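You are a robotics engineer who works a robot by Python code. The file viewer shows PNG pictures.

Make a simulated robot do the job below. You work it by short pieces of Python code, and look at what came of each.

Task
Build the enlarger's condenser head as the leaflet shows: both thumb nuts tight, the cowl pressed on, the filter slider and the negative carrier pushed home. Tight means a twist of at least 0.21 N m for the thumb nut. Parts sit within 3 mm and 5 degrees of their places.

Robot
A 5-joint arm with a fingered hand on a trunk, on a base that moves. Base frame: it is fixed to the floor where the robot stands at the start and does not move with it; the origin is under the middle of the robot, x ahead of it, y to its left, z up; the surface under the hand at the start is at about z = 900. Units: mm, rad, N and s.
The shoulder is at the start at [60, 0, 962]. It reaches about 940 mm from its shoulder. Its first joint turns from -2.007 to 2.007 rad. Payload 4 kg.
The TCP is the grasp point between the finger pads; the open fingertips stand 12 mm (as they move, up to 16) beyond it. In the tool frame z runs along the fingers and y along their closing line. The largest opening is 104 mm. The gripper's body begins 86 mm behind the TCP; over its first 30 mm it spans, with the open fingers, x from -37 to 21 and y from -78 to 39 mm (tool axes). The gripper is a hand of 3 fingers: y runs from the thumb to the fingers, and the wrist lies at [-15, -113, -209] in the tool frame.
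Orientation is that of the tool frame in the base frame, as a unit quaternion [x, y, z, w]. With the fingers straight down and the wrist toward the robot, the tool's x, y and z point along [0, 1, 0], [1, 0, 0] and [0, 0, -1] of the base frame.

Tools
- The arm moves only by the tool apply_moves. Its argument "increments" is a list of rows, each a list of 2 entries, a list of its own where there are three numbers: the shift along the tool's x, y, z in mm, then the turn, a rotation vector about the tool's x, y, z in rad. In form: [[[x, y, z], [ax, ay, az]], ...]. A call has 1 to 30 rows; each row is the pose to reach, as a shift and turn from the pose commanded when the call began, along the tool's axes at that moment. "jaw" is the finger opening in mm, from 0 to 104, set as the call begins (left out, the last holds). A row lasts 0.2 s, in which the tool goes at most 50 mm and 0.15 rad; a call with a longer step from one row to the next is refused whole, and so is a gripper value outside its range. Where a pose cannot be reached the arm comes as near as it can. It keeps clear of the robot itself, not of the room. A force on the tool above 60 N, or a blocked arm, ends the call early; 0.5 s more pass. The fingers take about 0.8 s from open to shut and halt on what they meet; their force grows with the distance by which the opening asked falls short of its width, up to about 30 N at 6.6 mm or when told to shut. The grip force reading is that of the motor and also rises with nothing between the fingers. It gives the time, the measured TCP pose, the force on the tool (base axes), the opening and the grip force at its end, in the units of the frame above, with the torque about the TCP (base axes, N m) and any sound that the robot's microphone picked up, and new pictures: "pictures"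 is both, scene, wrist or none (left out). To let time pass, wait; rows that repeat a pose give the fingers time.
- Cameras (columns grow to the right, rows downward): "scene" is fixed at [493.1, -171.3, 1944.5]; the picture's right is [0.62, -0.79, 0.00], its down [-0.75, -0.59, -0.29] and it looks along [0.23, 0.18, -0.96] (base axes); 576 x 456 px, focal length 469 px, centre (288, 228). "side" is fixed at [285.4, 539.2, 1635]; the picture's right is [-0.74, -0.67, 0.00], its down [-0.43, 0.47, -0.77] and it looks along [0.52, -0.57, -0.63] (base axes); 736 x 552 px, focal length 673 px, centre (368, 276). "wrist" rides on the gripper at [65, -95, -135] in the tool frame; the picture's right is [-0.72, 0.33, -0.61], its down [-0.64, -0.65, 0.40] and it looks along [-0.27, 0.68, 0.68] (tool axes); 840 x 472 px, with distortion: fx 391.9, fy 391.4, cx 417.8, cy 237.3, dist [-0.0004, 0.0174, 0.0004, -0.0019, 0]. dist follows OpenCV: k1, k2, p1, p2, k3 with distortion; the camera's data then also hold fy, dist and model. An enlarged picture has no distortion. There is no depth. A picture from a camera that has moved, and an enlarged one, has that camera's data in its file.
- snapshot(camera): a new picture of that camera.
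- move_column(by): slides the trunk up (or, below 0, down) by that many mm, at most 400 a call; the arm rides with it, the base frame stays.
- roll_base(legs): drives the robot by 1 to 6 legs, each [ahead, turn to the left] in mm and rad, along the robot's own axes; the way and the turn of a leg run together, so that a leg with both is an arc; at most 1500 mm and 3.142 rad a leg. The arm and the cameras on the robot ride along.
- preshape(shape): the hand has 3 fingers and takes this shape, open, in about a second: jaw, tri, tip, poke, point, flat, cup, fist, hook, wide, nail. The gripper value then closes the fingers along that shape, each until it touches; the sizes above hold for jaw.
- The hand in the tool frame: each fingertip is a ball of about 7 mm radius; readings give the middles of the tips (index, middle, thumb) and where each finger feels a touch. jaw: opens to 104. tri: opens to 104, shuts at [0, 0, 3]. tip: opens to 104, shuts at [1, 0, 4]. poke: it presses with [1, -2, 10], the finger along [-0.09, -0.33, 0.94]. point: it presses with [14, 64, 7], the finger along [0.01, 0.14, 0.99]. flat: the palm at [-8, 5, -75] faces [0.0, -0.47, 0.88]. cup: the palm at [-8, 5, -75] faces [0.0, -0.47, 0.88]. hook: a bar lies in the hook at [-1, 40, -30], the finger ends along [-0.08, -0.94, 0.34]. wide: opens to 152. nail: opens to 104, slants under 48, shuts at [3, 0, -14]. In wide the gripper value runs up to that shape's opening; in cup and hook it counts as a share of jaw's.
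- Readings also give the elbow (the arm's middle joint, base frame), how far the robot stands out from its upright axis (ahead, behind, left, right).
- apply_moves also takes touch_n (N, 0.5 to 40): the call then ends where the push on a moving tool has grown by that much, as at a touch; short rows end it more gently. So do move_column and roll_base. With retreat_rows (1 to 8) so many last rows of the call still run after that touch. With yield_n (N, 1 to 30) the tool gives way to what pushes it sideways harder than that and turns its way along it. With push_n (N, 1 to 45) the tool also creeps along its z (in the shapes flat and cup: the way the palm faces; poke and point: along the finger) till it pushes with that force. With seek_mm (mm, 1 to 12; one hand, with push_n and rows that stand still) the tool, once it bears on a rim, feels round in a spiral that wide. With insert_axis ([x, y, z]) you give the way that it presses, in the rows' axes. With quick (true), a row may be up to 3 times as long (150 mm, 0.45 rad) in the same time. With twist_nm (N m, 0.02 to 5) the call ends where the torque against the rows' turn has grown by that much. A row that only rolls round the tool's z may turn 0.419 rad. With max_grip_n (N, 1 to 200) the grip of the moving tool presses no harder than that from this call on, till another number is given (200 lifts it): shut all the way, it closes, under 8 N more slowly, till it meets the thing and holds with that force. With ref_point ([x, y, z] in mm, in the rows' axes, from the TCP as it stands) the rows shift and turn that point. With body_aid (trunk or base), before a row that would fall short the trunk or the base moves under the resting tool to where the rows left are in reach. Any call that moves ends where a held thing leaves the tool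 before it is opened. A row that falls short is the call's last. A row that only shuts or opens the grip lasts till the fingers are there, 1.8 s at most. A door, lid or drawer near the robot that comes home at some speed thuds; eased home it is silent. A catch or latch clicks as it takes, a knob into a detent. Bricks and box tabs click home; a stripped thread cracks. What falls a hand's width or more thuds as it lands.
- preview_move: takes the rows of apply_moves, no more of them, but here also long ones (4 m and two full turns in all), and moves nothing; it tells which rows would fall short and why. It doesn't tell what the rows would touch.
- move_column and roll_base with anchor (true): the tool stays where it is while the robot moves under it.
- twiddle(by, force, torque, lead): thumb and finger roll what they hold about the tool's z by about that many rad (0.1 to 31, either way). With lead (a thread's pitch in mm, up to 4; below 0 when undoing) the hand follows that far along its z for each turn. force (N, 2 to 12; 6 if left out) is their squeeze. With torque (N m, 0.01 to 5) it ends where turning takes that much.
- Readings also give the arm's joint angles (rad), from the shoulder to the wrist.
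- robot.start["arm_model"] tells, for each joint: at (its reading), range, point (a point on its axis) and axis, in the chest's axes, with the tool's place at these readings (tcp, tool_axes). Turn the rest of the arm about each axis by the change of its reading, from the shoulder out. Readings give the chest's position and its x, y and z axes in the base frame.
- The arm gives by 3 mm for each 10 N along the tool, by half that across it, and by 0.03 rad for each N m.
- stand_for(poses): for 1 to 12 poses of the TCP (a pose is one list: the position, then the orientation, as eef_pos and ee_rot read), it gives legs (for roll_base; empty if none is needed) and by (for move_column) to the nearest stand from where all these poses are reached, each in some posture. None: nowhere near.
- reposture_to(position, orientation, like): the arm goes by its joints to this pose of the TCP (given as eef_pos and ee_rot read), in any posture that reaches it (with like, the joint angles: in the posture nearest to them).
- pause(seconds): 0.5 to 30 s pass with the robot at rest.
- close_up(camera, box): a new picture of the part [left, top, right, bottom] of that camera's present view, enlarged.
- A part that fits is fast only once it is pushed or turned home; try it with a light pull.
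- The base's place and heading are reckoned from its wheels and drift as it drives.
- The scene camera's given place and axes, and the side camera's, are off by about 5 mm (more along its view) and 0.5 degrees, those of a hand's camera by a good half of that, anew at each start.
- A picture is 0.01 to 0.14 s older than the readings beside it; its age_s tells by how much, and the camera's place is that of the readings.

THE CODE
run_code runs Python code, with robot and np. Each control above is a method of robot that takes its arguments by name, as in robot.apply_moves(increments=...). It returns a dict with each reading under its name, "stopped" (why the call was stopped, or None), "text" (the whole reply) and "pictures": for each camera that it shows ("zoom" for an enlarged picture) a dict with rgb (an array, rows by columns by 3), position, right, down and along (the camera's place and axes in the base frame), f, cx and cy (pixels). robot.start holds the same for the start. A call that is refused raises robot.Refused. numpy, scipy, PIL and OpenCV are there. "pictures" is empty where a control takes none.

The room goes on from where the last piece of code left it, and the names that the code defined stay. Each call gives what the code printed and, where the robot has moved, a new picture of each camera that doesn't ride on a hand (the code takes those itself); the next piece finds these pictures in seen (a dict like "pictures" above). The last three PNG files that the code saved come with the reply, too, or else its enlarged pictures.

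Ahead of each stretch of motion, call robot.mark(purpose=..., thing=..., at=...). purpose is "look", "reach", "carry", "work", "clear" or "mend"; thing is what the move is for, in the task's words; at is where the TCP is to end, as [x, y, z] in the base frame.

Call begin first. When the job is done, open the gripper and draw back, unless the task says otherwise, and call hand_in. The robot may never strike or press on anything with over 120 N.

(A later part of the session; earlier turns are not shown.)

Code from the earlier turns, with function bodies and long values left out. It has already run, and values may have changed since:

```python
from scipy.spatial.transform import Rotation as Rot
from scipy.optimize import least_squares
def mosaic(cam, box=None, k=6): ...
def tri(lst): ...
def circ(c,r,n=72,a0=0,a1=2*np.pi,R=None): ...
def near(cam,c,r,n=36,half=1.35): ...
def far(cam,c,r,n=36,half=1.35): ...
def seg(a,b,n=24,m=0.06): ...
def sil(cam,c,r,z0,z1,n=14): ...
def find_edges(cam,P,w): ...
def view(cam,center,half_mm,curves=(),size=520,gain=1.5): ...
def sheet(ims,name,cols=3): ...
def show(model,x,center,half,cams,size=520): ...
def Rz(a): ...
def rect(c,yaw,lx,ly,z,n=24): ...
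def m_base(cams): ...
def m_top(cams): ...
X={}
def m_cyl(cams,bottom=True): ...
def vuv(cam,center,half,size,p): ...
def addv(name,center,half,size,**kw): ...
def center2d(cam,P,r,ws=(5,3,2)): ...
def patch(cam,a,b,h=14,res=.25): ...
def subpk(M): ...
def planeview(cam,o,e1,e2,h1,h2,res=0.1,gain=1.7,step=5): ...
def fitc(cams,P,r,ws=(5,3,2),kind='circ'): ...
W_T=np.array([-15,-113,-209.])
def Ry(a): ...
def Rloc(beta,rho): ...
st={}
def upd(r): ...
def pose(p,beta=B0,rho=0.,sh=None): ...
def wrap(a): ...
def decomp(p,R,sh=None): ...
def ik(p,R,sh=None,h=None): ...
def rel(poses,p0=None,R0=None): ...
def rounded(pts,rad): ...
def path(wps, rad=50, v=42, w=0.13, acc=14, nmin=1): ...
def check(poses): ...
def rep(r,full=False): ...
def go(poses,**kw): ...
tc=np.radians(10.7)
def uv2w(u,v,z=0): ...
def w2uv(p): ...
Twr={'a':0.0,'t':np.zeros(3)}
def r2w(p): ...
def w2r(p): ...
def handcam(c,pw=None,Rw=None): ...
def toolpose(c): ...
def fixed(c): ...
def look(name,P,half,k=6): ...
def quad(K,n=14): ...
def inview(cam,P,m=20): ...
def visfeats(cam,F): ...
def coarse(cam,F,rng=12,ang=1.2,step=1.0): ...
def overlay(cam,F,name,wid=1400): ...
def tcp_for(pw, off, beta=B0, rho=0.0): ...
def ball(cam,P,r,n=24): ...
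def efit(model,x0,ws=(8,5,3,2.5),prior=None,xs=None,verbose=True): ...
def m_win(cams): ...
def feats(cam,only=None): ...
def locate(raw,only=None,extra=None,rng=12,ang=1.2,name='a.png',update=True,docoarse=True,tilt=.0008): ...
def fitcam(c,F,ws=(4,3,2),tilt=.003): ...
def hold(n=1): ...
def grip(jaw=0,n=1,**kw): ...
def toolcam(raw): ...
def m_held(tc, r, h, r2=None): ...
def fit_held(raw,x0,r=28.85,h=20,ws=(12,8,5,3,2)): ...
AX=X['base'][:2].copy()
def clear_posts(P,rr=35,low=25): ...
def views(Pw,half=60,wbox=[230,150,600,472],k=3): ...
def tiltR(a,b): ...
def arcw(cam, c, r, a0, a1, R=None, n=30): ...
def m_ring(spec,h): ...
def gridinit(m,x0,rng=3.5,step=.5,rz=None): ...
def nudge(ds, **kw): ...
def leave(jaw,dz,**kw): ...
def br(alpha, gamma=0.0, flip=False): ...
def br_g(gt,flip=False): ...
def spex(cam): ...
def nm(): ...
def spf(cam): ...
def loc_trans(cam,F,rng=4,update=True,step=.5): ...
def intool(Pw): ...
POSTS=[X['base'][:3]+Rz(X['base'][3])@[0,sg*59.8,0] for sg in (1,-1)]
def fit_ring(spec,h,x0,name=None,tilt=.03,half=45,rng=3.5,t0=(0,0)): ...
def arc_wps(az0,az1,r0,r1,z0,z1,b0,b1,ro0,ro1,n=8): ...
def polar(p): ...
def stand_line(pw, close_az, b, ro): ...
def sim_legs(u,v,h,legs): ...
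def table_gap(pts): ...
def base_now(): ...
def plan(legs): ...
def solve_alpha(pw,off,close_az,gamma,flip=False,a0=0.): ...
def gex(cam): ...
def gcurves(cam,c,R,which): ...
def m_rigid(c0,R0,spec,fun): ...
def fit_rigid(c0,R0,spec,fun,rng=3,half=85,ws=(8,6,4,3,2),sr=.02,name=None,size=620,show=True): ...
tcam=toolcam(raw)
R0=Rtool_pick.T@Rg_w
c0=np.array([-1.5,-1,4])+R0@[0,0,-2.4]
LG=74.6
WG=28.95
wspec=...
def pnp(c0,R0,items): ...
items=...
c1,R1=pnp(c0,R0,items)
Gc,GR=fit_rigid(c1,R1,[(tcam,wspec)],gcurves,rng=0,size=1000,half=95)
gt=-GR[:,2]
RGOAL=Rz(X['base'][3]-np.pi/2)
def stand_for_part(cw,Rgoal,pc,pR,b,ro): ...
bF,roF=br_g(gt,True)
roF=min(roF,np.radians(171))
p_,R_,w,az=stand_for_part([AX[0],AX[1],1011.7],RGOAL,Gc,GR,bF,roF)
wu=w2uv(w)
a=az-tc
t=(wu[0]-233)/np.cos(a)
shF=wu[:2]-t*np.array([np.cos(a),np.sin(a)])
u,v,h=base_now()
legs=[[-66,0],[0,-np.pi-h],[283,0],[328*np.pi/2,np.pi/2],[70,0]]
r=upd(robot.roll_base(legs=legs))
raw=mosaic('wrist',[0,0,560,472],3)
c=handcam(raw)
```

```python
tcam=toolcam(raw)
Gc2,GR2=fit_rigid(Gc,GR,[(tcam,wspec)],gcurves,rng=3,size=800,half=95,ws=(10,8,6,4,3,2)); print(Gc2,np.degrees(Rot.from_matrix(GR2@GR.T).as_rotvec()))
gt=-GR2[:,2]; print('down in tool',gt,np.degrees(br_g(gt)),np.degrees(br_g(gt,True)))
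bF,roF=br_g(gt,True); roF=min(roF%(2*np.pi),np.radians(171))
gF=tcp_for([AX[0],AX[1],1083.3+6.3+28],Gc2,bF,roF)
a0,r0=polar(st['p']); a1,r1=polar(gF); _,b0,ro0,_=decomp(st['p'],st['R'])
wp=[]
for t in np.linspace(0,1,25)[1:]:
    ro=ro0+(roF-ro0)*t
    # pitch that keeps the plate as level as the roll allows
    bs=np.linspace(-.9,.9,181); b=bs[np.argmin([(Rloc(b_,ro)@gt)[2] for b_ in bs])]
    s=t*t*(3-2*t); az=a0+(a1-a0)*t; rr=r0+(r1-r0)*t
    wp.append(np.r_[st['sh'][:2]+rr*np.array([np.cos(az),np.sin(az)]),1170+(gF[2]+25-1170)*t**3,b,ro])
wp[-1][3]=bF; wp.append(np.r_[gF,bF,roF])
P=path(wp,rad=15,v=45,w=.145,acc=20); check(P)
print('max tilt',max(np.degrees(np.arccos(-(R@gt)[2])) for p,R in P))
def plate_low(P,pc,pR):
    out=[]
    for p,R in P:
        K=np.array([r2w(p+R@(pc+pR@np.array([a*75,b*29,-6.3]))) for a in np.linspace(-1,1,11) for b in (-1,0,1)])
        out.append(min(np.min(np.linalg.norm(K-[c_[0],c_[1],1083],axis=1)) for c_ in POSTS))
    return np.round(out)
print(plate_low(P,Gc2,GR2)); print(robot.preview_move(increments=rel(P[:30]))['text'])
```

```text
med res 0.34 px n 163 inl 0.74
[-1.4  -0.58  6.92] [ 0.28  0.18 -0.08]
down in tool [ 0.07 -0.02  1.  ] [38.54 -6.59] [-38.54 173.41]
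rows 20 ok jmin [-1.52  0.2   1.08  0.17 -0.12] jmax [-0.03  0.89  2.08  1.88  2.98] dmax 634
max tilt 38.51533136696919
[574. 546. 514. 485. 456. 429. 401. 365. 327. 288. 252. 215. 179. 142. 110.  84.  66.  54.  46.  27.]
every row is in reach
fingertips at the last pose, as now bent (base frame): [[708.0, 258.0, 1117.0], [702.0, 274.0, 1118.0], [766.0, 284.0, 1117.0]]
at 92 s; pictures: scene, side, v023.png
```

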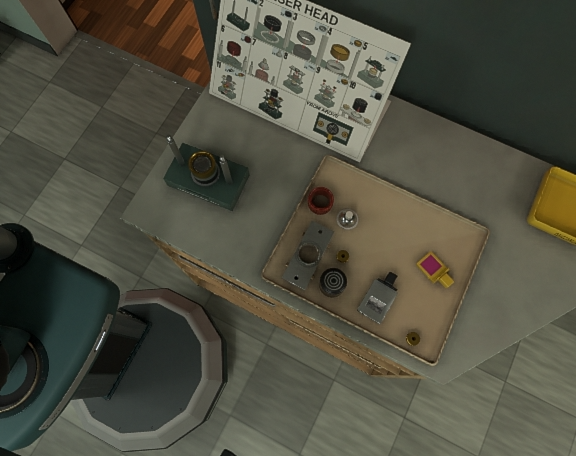

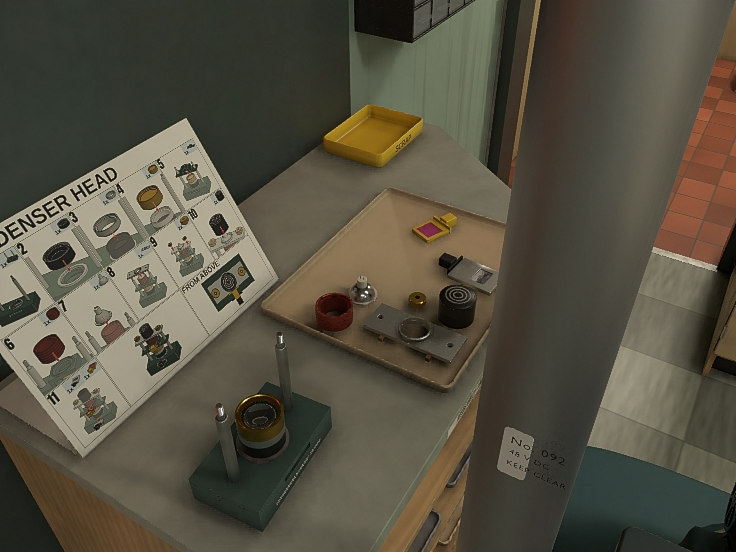

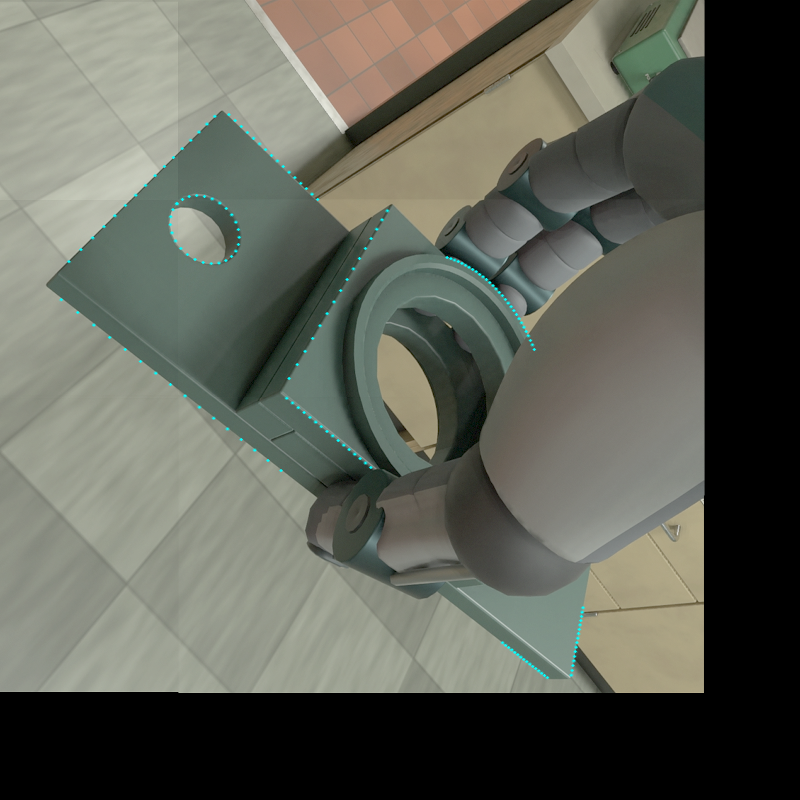

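```python
P=path(wp,rad=15,v=42,w=.12,acc=14); assert check(P) and len(P)<=30
r=go(P)
ctr=np.array([AX[0],AX[1],1095])
s1=look('scene',ctr,105); d1=look('side',ctr,105); raw=mosaic('wrist',[0,0,560,472],4); c=handcam(raw)
pw=r2w(st['p']); Rw=Rz(Twr['a'])@st['R']; cw=pw+Rw@Gc2; Rgw=Rw@GR2
allw=['h+','h-',([LG,-WG,0],[LG,WG,0]),([-LG,-WG,0],[-LG,WG,0]),([-LG,-WG,0],[LG,-WG,0]),([-LG,WG,0],[LG,WG,0])]
sheet([view(cc,ctr,100,gcurves(cc,cw,Rgw,allw),900) for cc in (s1,d1)],nm(),2)
overlay(c,visfeats(c,feats(c)),nm());
```

```text
rows 24 ok jmin [-1.52  0.2   1.07  0.15 -0.15] jmax [-0.02  0.89  2.09  1.88  2.98] dmax 635
t 96.8 p [ 734.2  272.6 1117.9] az/beta/rho/off [ 11.77 -38.66 171.37   0.02] F [0.1, 1.1, -1.9] T [0.0, -0.02, 0.04] w 44.4 g 24.0 stopped None
    fingertips: [[5.8, 29.4, 4.2], [-11.0, 29.9, 3.8], [0.2, -33.6, 3.3]]
    touch: [[5.6, 28.7, 1.9], [-10.8, 28.8, 4.6], [0.0, -29.5, 3.0]]
    joints allow a turn about the tool's z of: [0.0, 0.0]
at 97 s; pictures: scene, side, v024.png, v025.png
```

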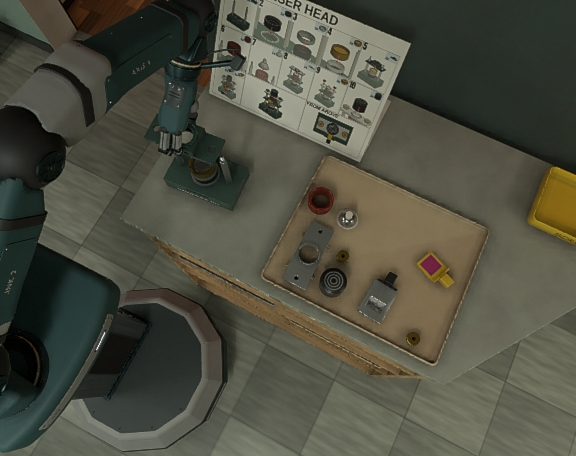

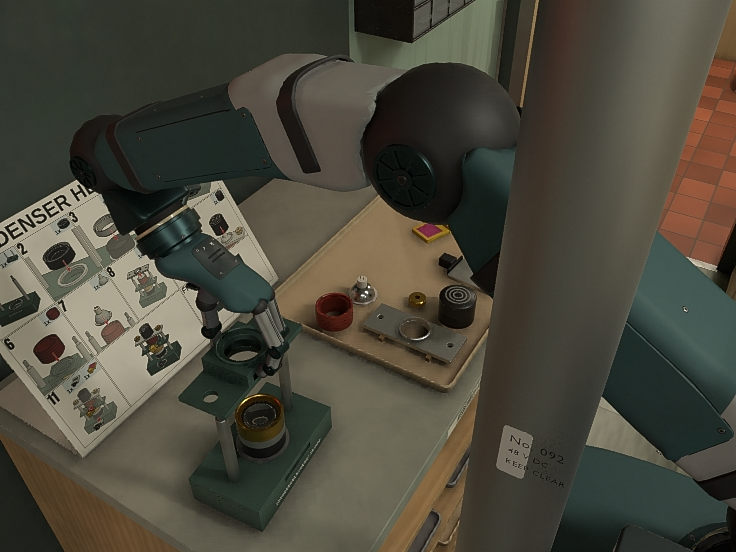

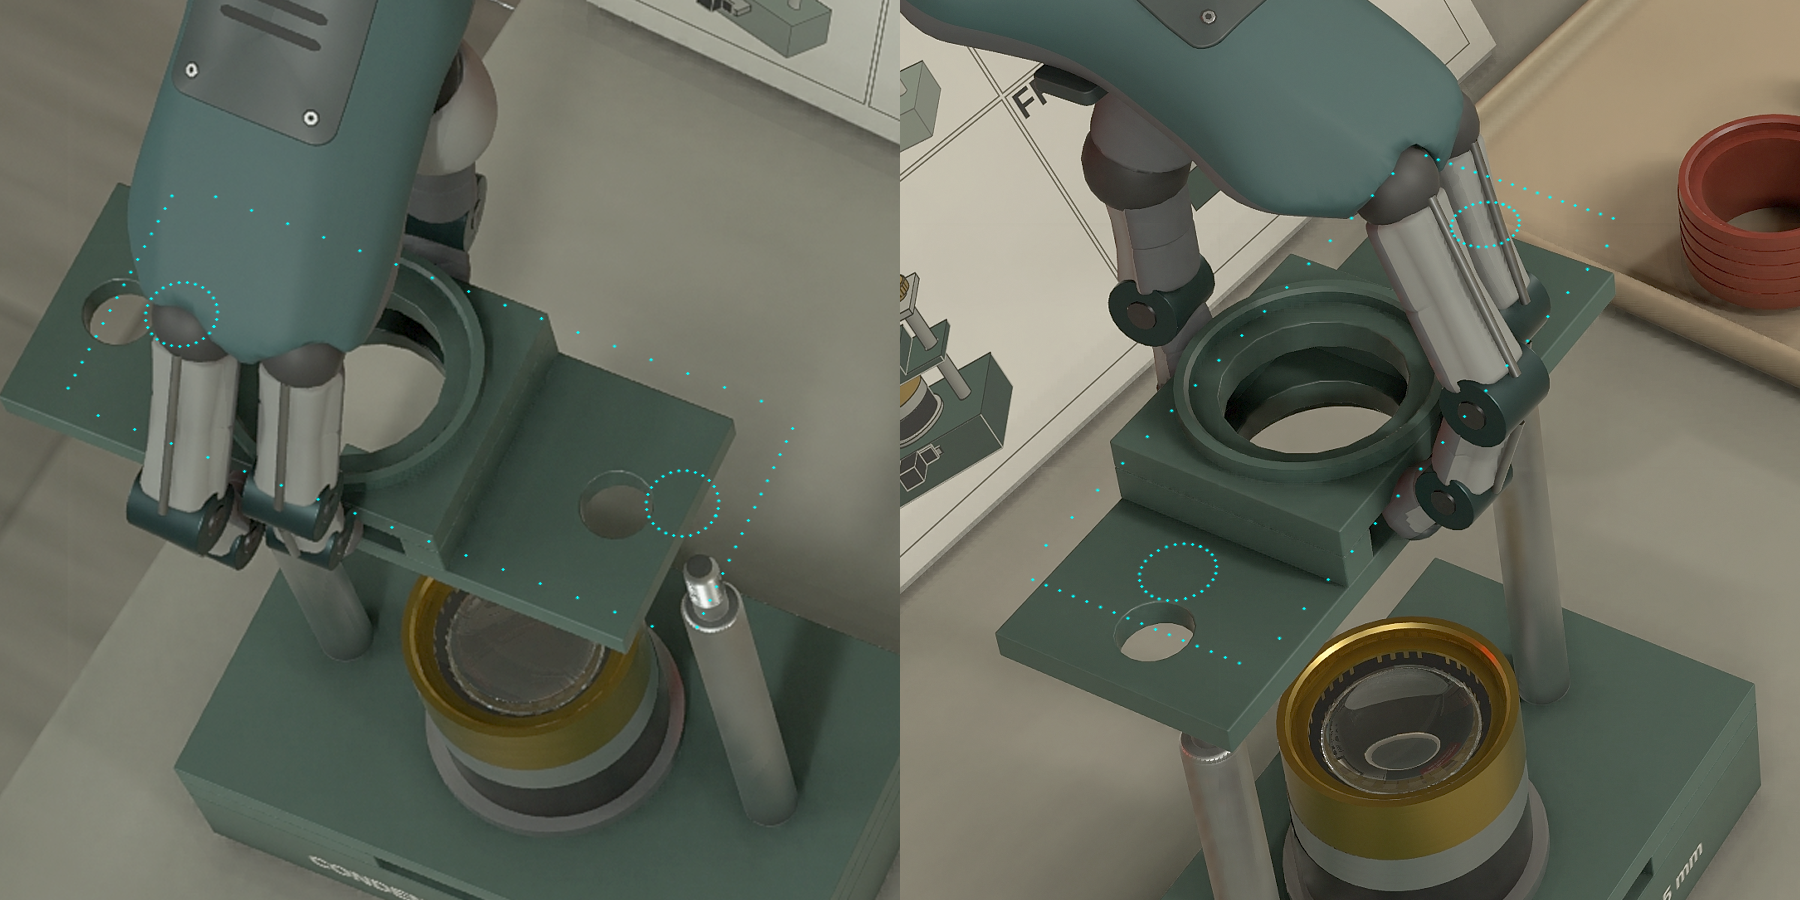

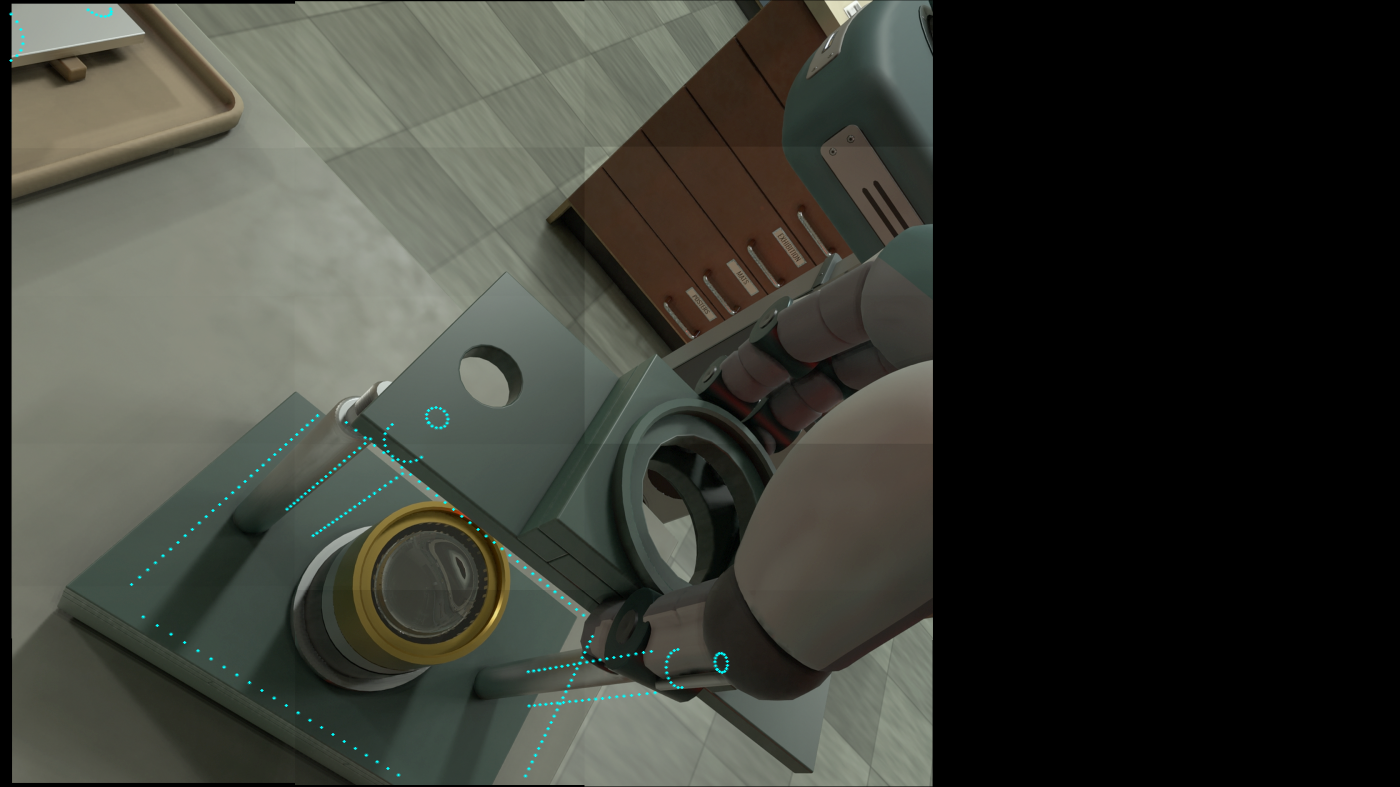

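```python
items=[(s1,P,vuv(s1,ctr,100,900,q)) for P,q in [([59.82,0,0],(617,504)),([LG,WG,0],(735,419)),([LG,-WG,0],(622,638)),([-LG,-WG,0],(1,399)),([-LG,WG,0],(120,183)),([32.9,WG,17],(546,314)),([32.9,-WG,17],(433,536))]]
items+=[(d1,P,vuv(d1,ctr,100,900,q)) for P,q in [([-59.82,0,0],(254,631)),([-LG,WG,0],(96,633)),([-LG,-WG,0],(329,730)),([LG,-WG,0],(714,273)),([-32.9,WG,17],(211,442)),([-32.9,-WG,17],(440,531))]]
c1,R1=pnp(cw,Rgw,items)
def gspec(s1,d1): return [(s1,['h+',([LG,WG,0],[38,WG,0]),([LG,WG,-6.3],[LG,-WG,-6.3]),([LG,-WG,-6.3],[30,-WG,-6.3]),([-LG,-WG,0],[-LG,WG,0]),([-LG,-WG,-6.3],[-48,-WG,-6.3])]),(d1,['h-',([-LG,WG,0],[-35,WG,0]),([-LG,WG,-6.3],[-LG,-WG,-6.3]),([-LG,-WG,-6.3],[-20,-WG,-6.3]),([LG,-WG,0],[LG,-10,0]),([LG,-WG,-6.3],[55,-WG,-6.3])])]
def plate_report(cw,Rg):
    rv=np.degrees(Rot.from_matrix(Rg@RGOAL.T).as_rotvec()); print('centre',cw,'off',cw[:2]-AX,'rot err deg',rv,'about long/short axis',RGOAL.T@rv)
cw,Rgw=fit_rigid(c1,R1,gspec(s1,d1),gcurves,rng=0,size=800,half=95); plate_report(cw,Rgw)
Gc3,GR3=fit_rigid(Gc2,GR2,[(toolcam(raw),wspec)],gcurves,rng=2,show=False); print(Gc3,np.degrees(Rot.from_matrix(GR3@GR2.T).as_rotvec()))
def relocate_by_part(cw,Rgw,pc,pR):
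    Rw=Rgw@pR.T; pw=cw-Rw@pc; rv=Rot.from_matrix(Rw@st['R'].T).as_rotvec()
    Twr['a']=rv[2]; Twr['t']=pw-Rz(rv[2])@st['p']; print('rot world/robot',np.degrees(rv),'tool',pw)
relocate_by_part(cw,Rgw,Gc3,GR3); print(base_now()[:2],np.degrees(base_now()[2]),w2uv(r2w(st['sh'])))
gt=-GR3[:,2]; bF,roF=br_g(gt,True); print(np.degrees([bF,roF])); roF=min(roF%(2*np.pi),np.radians(171.3))
p_,R_,w,az=stand_for_part([AX[0],AX[1],1011.7],RGOAL,Gc3,GR3,bF,roF)
wu=w2uv(w); a=az-tc; su=w2uv(r2w(st['sh'])); t=(wu[0]-su[0])/np.cos(a); shF=wu[:2]-t*np.array([np.cos(a),np.sin(a)]); print('az table',np.degrees(a),'shoulder wanted',shF,t)
```

```text
pnp rms 1.3260256771389285
  med res 0.21 px n 216 inl 0.95
centre [ 720.    257.09 1112.83] off [-8.55 12.22] rot err deg [1.14 0.96 0.14] about long/short axis [-0.62  1.36  0.14]
  med res 0.38 px n 146 inl 0.82
[-1.04 -0.48  7.07] [0.51 0.03 0.11]
rot world/robot [-0.24  1.11 -2.9 ] tool [ 720.29  255.39 1119.79]
(np.float64(245.11816858058532), np.float64(202.85355380235202)) -88.73169959476515 [ 246.45  142.87 1251.99]
[-39.04 173.43]
az table -2.05438838616211 shoulder wanted [246.45 131.53] 634.3578471496112
at 97 s; pictures: v026.png
```

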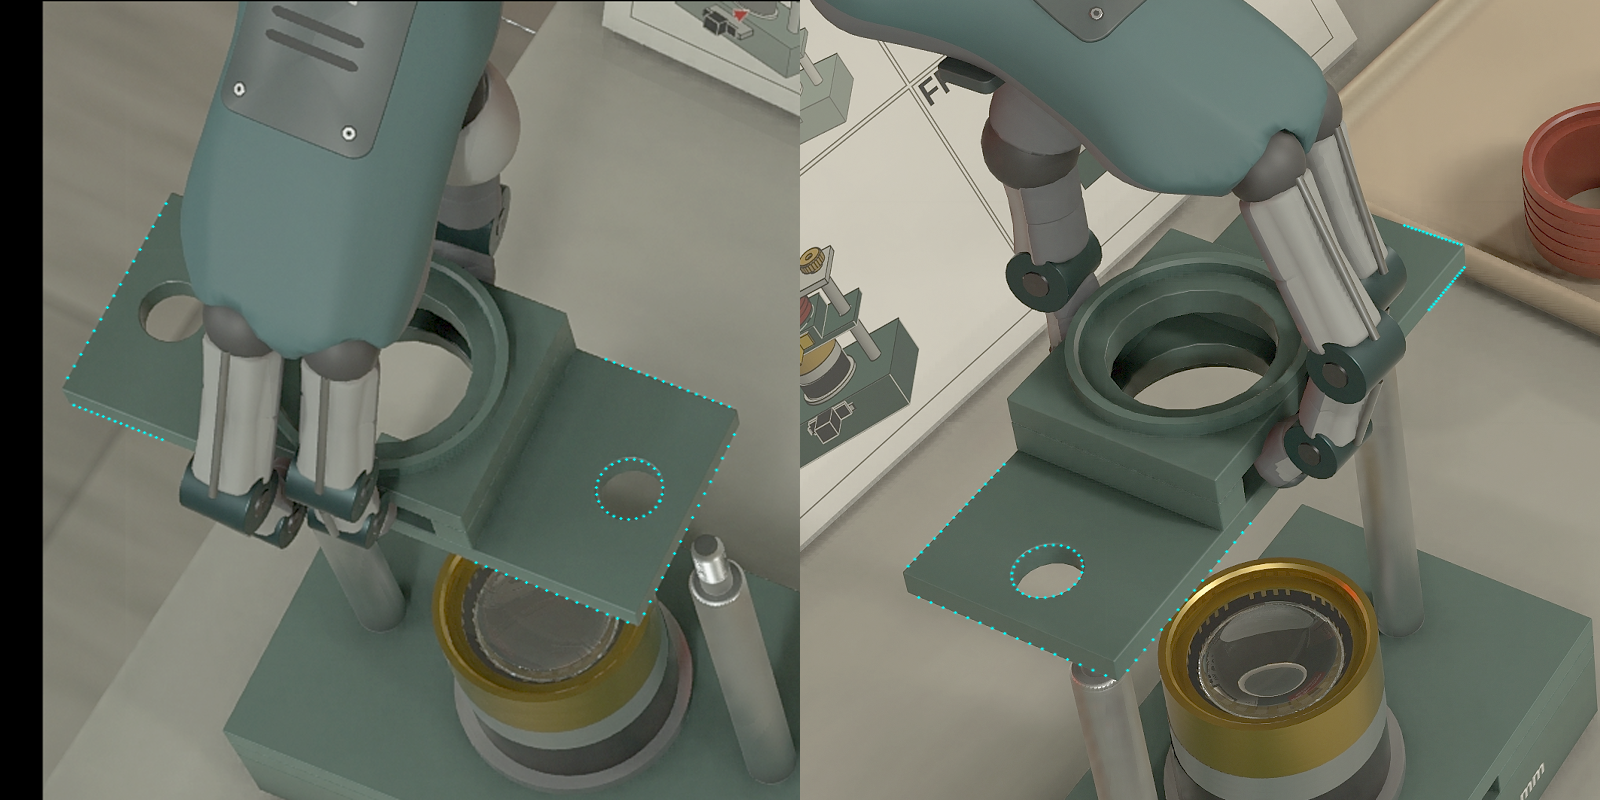

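```python
def part_move(cw,Rpw,cw_goal,Rgoal,wt=(1,1,1),rho_max=np.radians(171.8),keep=None):
    # (dx,dy,dz,dbeta,drho) that brings a held part from its measured pose toward the goal
    az,b,ro,_=decomp(st['p'],st['R']); Rt0=Rz(Twr['a'])@pose(st['p'],b,ro); p0=r2w(st['p'])
    pc=Rt0.T@(cw-p0); pR=Rt0.T@Rpw
    def after(d):
        p=st['p']+Rz(-Twr['a'])@d[:3]; R=Rz(Twr['a'])@pose(p,b+d[3],ro+d[4]); return r2w(p)+R@pc,R@pR
    def res(d):
        c,R=after(d); return np.r_[(c-cw_goal)*10,(Rgoal.T@np.degrees(Rot.from_matrix(R@Rgoal.T).as_rotvec()))*wt]
    d=least_squares(res,np.zeros(5),bounds=([-500]*3+[-1,-rho_max-ro-1e-6 if ro>-rho_max else -1e-6],[500]*3+[1,max(rho_max-ro,1e-6)]),x_scale=[1,1,1,.02,.02]).x
    print('move',d[:3],np.degrees(d[3:]),'left (part axes, deg)',res(d)[3:]/wt); return d
d=part_move(cw,Rgw,np.r_[AX,1076],RGOAL,wt=(1,1,6))
dz=d[2]; rows=[np.r_[d[:2]*f,z,d[3:]*f] for f,z in [(.35,-2),(.8,-6),(1,-12),(1,-17),(1,-22),(1,-27),(1,-32),(1,dz)]]
r=nudge(rows,touch_n=5)
ctr=np.array([AX[0],AX[1],1075])
s1=look('scene',ctr,90); d1=look('side',ctr,90)
cw,Rgw=fit_rigid(np.r_[AX,1076],Rot.from_rotvec(RGOAL@np.radians([0,2.2,0])).as_matrix()@RGOAL,gspec(s1,d1),gcurves,rng=3,size=800,half=90); plate_report(cw,Rgw)
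```

```text
move [  8.46 -12.37 -36.87] [ 0.86 -1.8 ] left (part axes, deg) [ 0.39  2.35 -0.06]
t 99.0 p [ 744.   261.3 1082.4] az/beta/rho/off [ 10.23 -37.97 169.44  -0.08] F [0.2, 0.1, -1.8] T [0.0, -0.03, 0.03] w 44.2 g 24.0 stopped None
    fingertips: [[6.2, 29.6, 4.0], [-11.0, 29.9, 3.8], [0.2, -33.6, 3.3]]
    touch: [[5.8, 28.4, 1.7], [-10.7, 28.6, 3.5], [0.3, -28.7, 2.9]]
    joints allow a turn about the tool's z of: [0.0, 0.0]
  med res 0.18 px n 216 inl 0.96
centre [ 729.75  244.75 1077.57] off [ 1.2  -0.11] rot err deg [2.49 0.32 0.08] about long/short axis [0.36 2.48 0.08]
at 99 s; pictures: scene, side, v027.png
```

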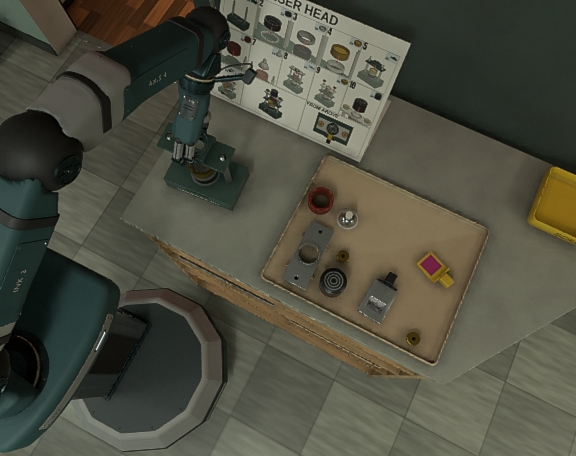

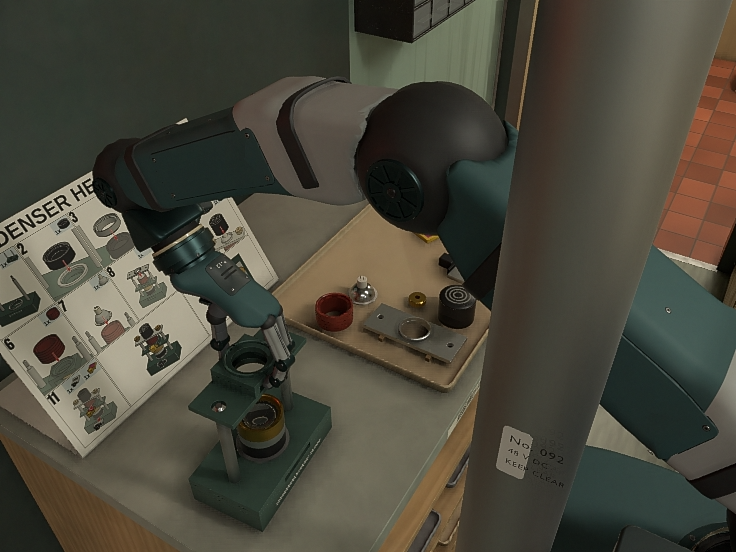

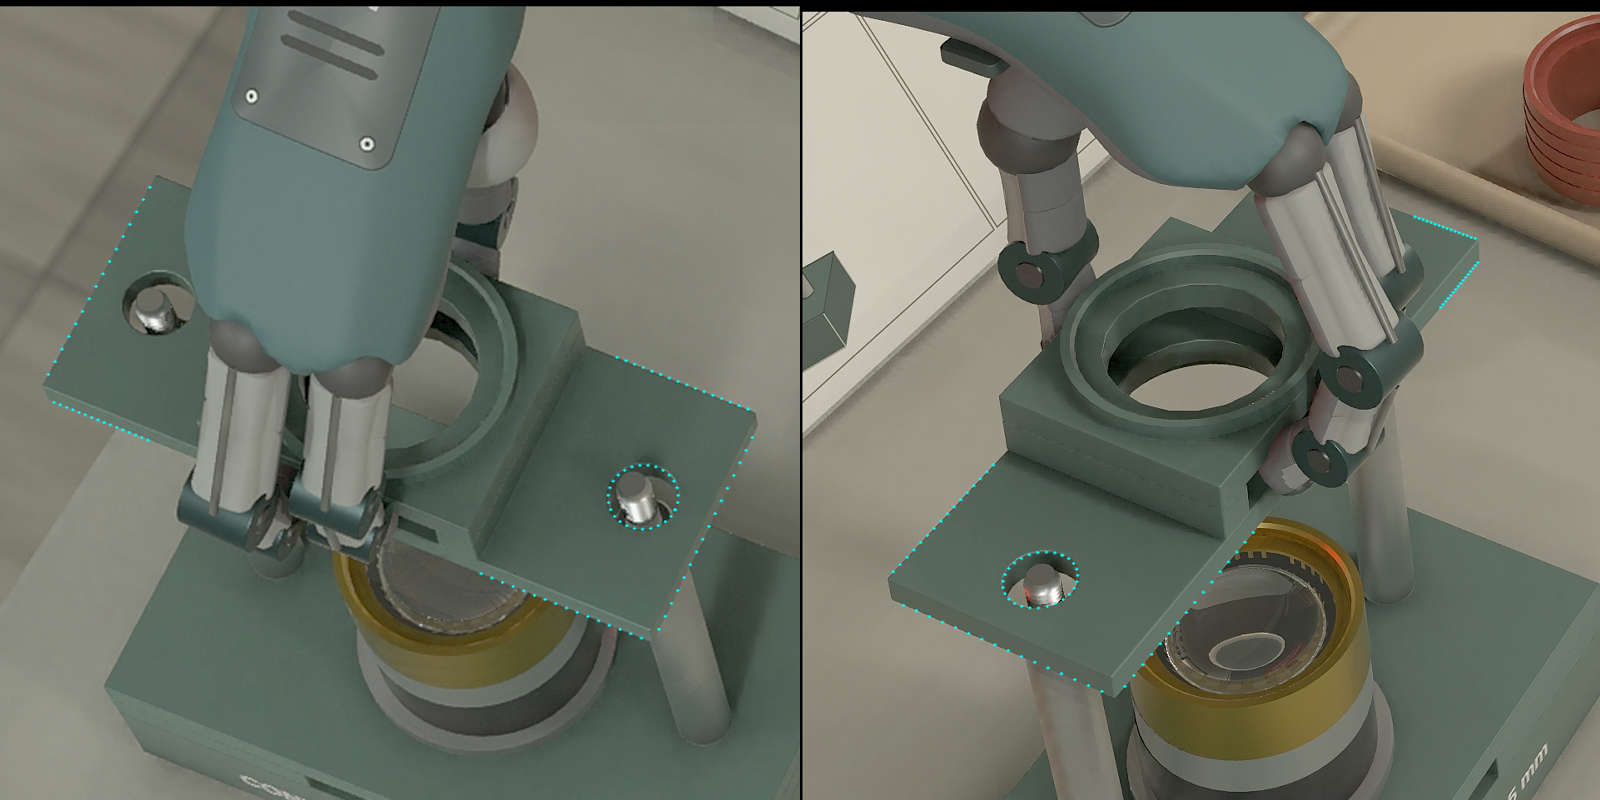

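```python
dx,dy=-1.25,0.0
r=nudge([[dx,dy,z] for z in (-1.5,-4,-6.5,-9,-11.5,-14.5,-18,-23,-28,-33,-38,-43,-48,-53,-57)],touch_n=6)
ctr=np.array([AX[0],AX[1],1020])
s1=look('scene',ctr,90); d1=look('side',ctr,90)
cz=cw[2]+st['p'][2]-1082.4
cw,Rgw=fit_rigid(np.r_[AX,cz],Rgw,gspec(s1,d1),gcurves,rng=3,size=800,half=90); plate_report(cw,Rgw)
```

```text
t 102.4 p [ 741.9  260.3 1025.1] az/beta/rho/off [ 10.17 -37.81 169.4   -0.12] F [2.1, 0.9, -1.7] T [0.02, 0.0, -0.05] w 43.4 g 24.4 stopped None
    fingertips: [[6.6, 30.0, 3.6], [-11.0, 29.9, 3.8], [0.2, -33.6, 3.3]]
    touch: [[6.9, 29.6, 2.2], [-11.2, 29.3, 5.3], [-0.1, -29.2, 2.6]]
    joints allow a turn about the tool's z of: [0.0, 0.0]
  med res 0.23 px n 202 inl 0.94
centre [ 727.67  244.73 1021.07] off [-0.88 -0.13] rot err deg [ 3.05  0.1  -0.07] about long/short axis [ 0.73  2.97 -0.07]
at 102 s; pictures: scene, side, v028.png
```

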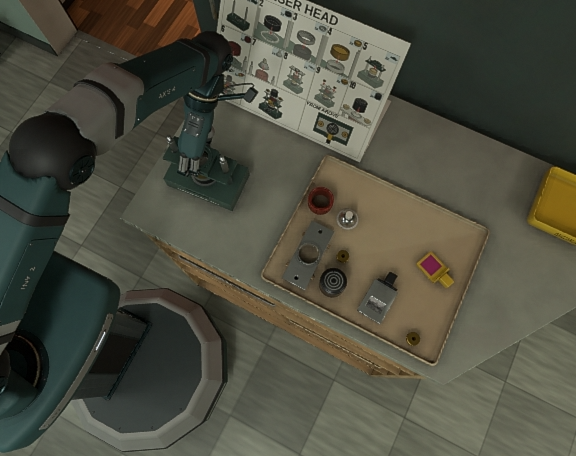

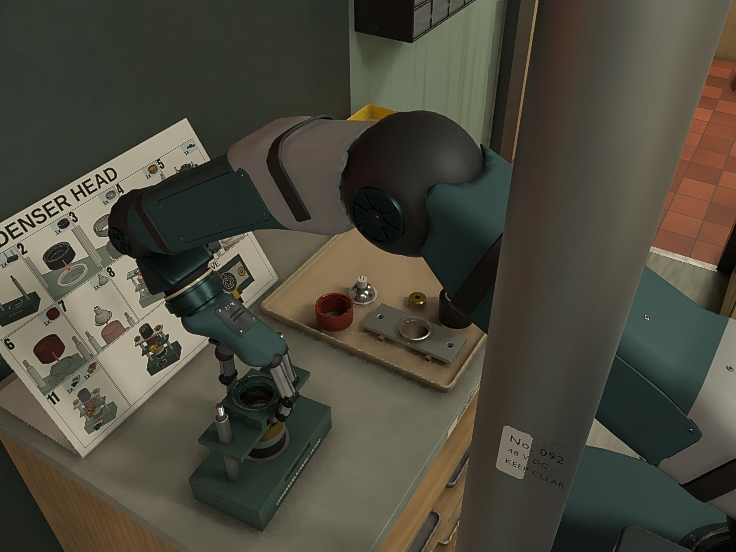

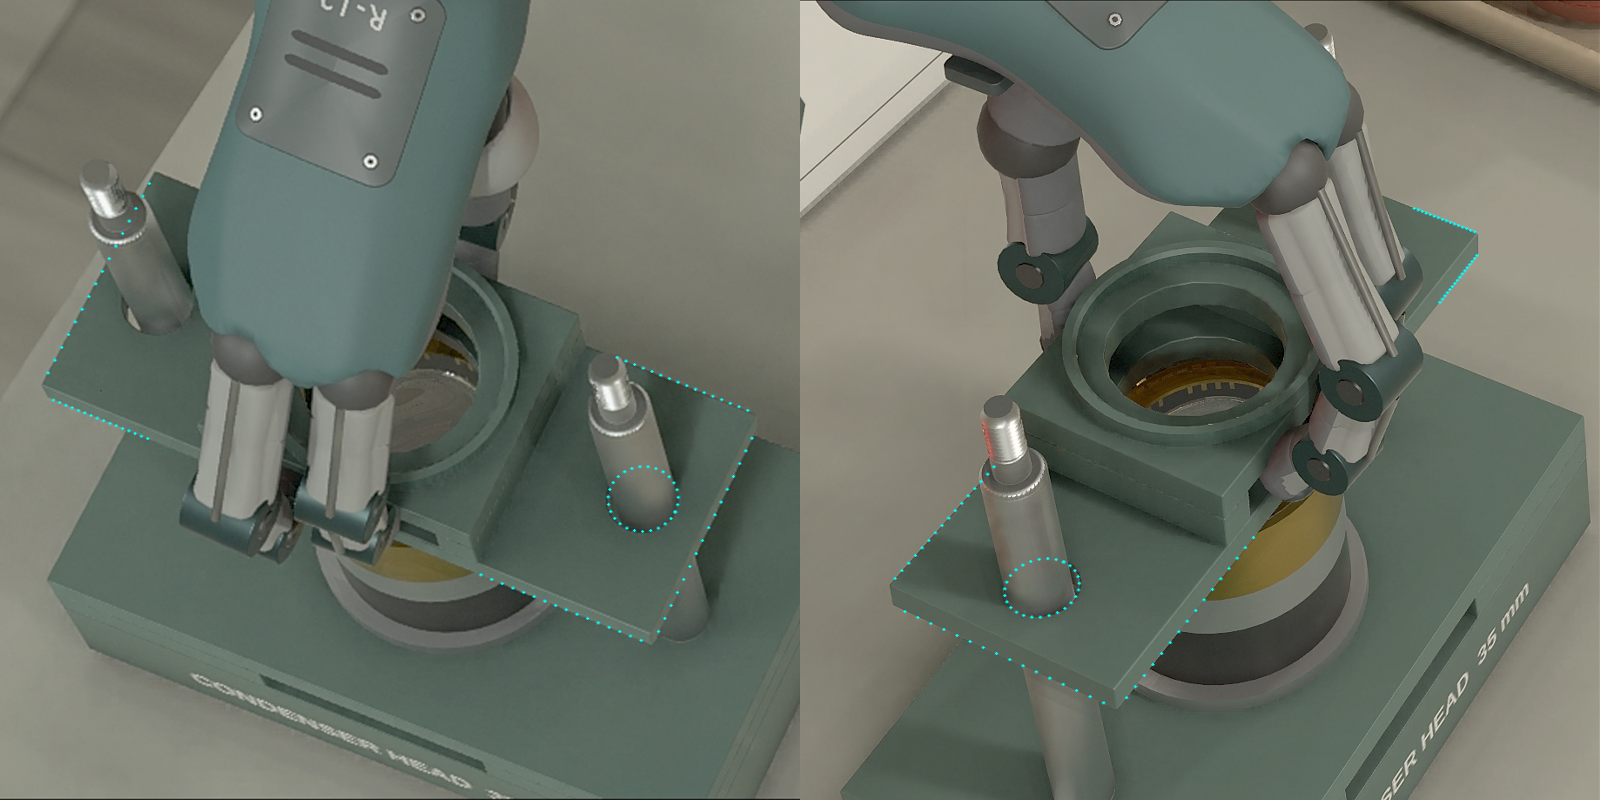

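```python
r=nudge([[.6,0,z,0,np.radians(.5)] for z in (-2.5,-5,-7,-8.6)],touch_n=8)
ctr=np.array([AX[0],AX[1],1012])
s1=look('scene',ctr,90); d1=look('side',ctr,90)
cw,Rgw=fit_rigid(np.r_[AX,1013],Rgw,gspec(s1,d1),gcurves,rng=3,size=800,half=90); plate_report(cw,Rgw)
```

```text
t 103.5 p [ 742.6  262.  1019. ] az/beta/rho/off [ 10.34 -37.89 169.58  -0.08] F [0.9, -0.2, 0.8] T [-0.02, -0.01, 0.03] w 43.3 g 24.4 stopped None
    fingertips: [[6.6, 30.0, 3.6], [-11.0, 29.9, 3.8], [0.2, -33.6, 3.3]]
    touch: [[7.3, 28.7, 3.1], [-10.3, 28.7, 3.3], [-0.3, -29.1, 3.5]]
    joints allow a turn about the tool's z of: [0.0, 0.0]
  med res 0.17 px n 199 inl 0.91
centre [ 728.63  245.42 1013.2 ] off [0.08 0.56] rot err deg [ 2.51 -0.14  0.17] about long/short axis [0.81 2.38 0.17]
at 103 s; pictures: scene, side, v029.png
```

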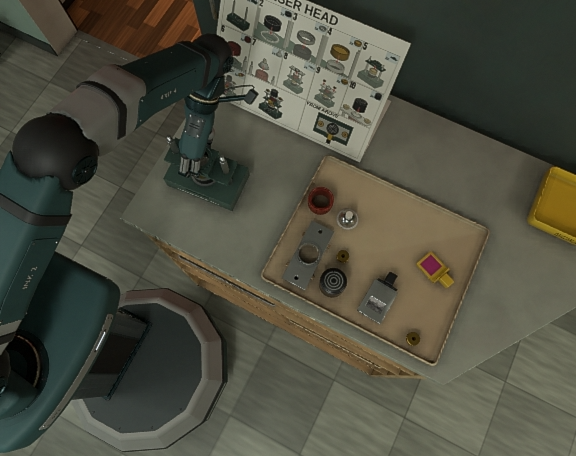

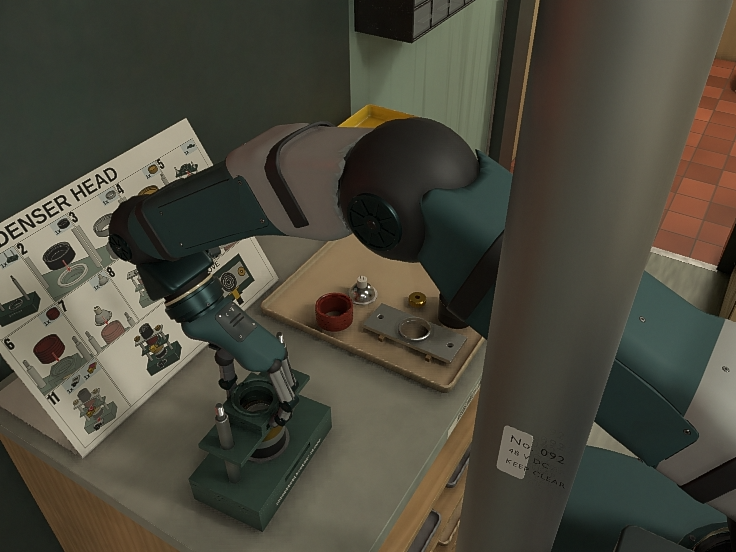

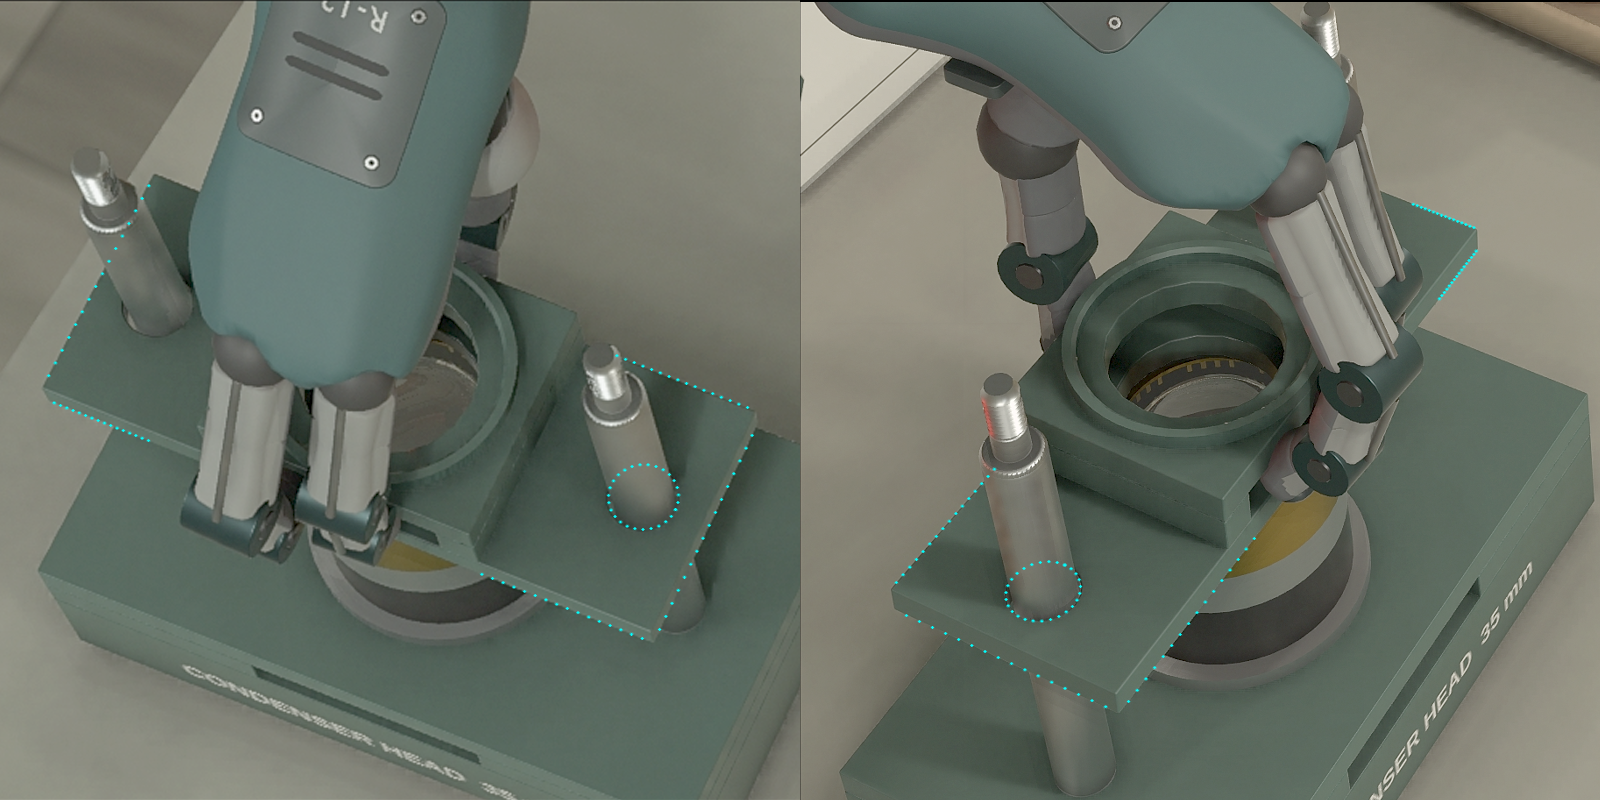

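```python
robot.mark(purpose='clear',thing='filter plate',at=(st['p']+[0,0,105]).tolist())
r=leave(76,105)
s1=look('scene',ctr,90); d1=look('side',ctr,90)
cw,Rgw=fit_rigid(np.r_[AX,1011.6],RGOAL,gspec(s1,d1),gcurves,rng=2,size=800,half=90); plate_report(cw,Rgw); GW,GWR=cw.copy(),Rgw.copy()
raw=mosaic('wrist',[0,0,560,472],4)
def gex2(cam): return gcurves(cam,GW,GWR,[([LG,-WG,0],[LG,WG,0]),([LG,WG,-6.3],[-LG,WG,-6.3]),([32.9,WG,17],[-32.9,WG,17]),([32.9,-WG,17],[32.9,WG,17])])+[far(cam,GW+[0,0,21],28.85,30,1.4)]
c=locate(raw,extra=gex2,rng=6,ang=.6,name=nm(),tilt=.01)
```

```text
rows 6 ok jmin [-1.49  0.9   1.07  1.66  2.96] jmax [-1.49  1.04  1.1   1.84  2.96] dmax 636
t 105.9 p [ 741.2  261.2 1124.5] az/beta/rho/off [ 10.25 -37.68 169.9    0.06] F [0.3, -0.2, -0.2] T [0.0, -0.01, 0.01] w 74.6 g 0.0 stopped None
    fingertips: [[5.7, 44.9, 4.8], [-11.0, 45.0, 3.9], [-0.3, -46.0, 2.5]]
    joints allow a turn about the tool's z of: [0.0, 0.0]
  med res 0.16 px n 195 inl 0.91
centre [ 728.55  244.55 1011.59] off [-0.01 -0.31] rot err deg [-0.4   0.35  0.25] about long/short axis [-0.45 -0.29  0.25]
  coarse score 3.74 (median 2.32) a -0.30 d -1.0 2.0 -2.0
  med res 0.27 px n 230 inl 0.83
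  tool in world [ 727.62  242.52 1125.69] minus predicted [ 0.91 -1.12 -0.69] rot world/robot deg [-0.21  0.21 -2.78]
at 106 s; pictures: scene, side, v030.png, v031.png
```

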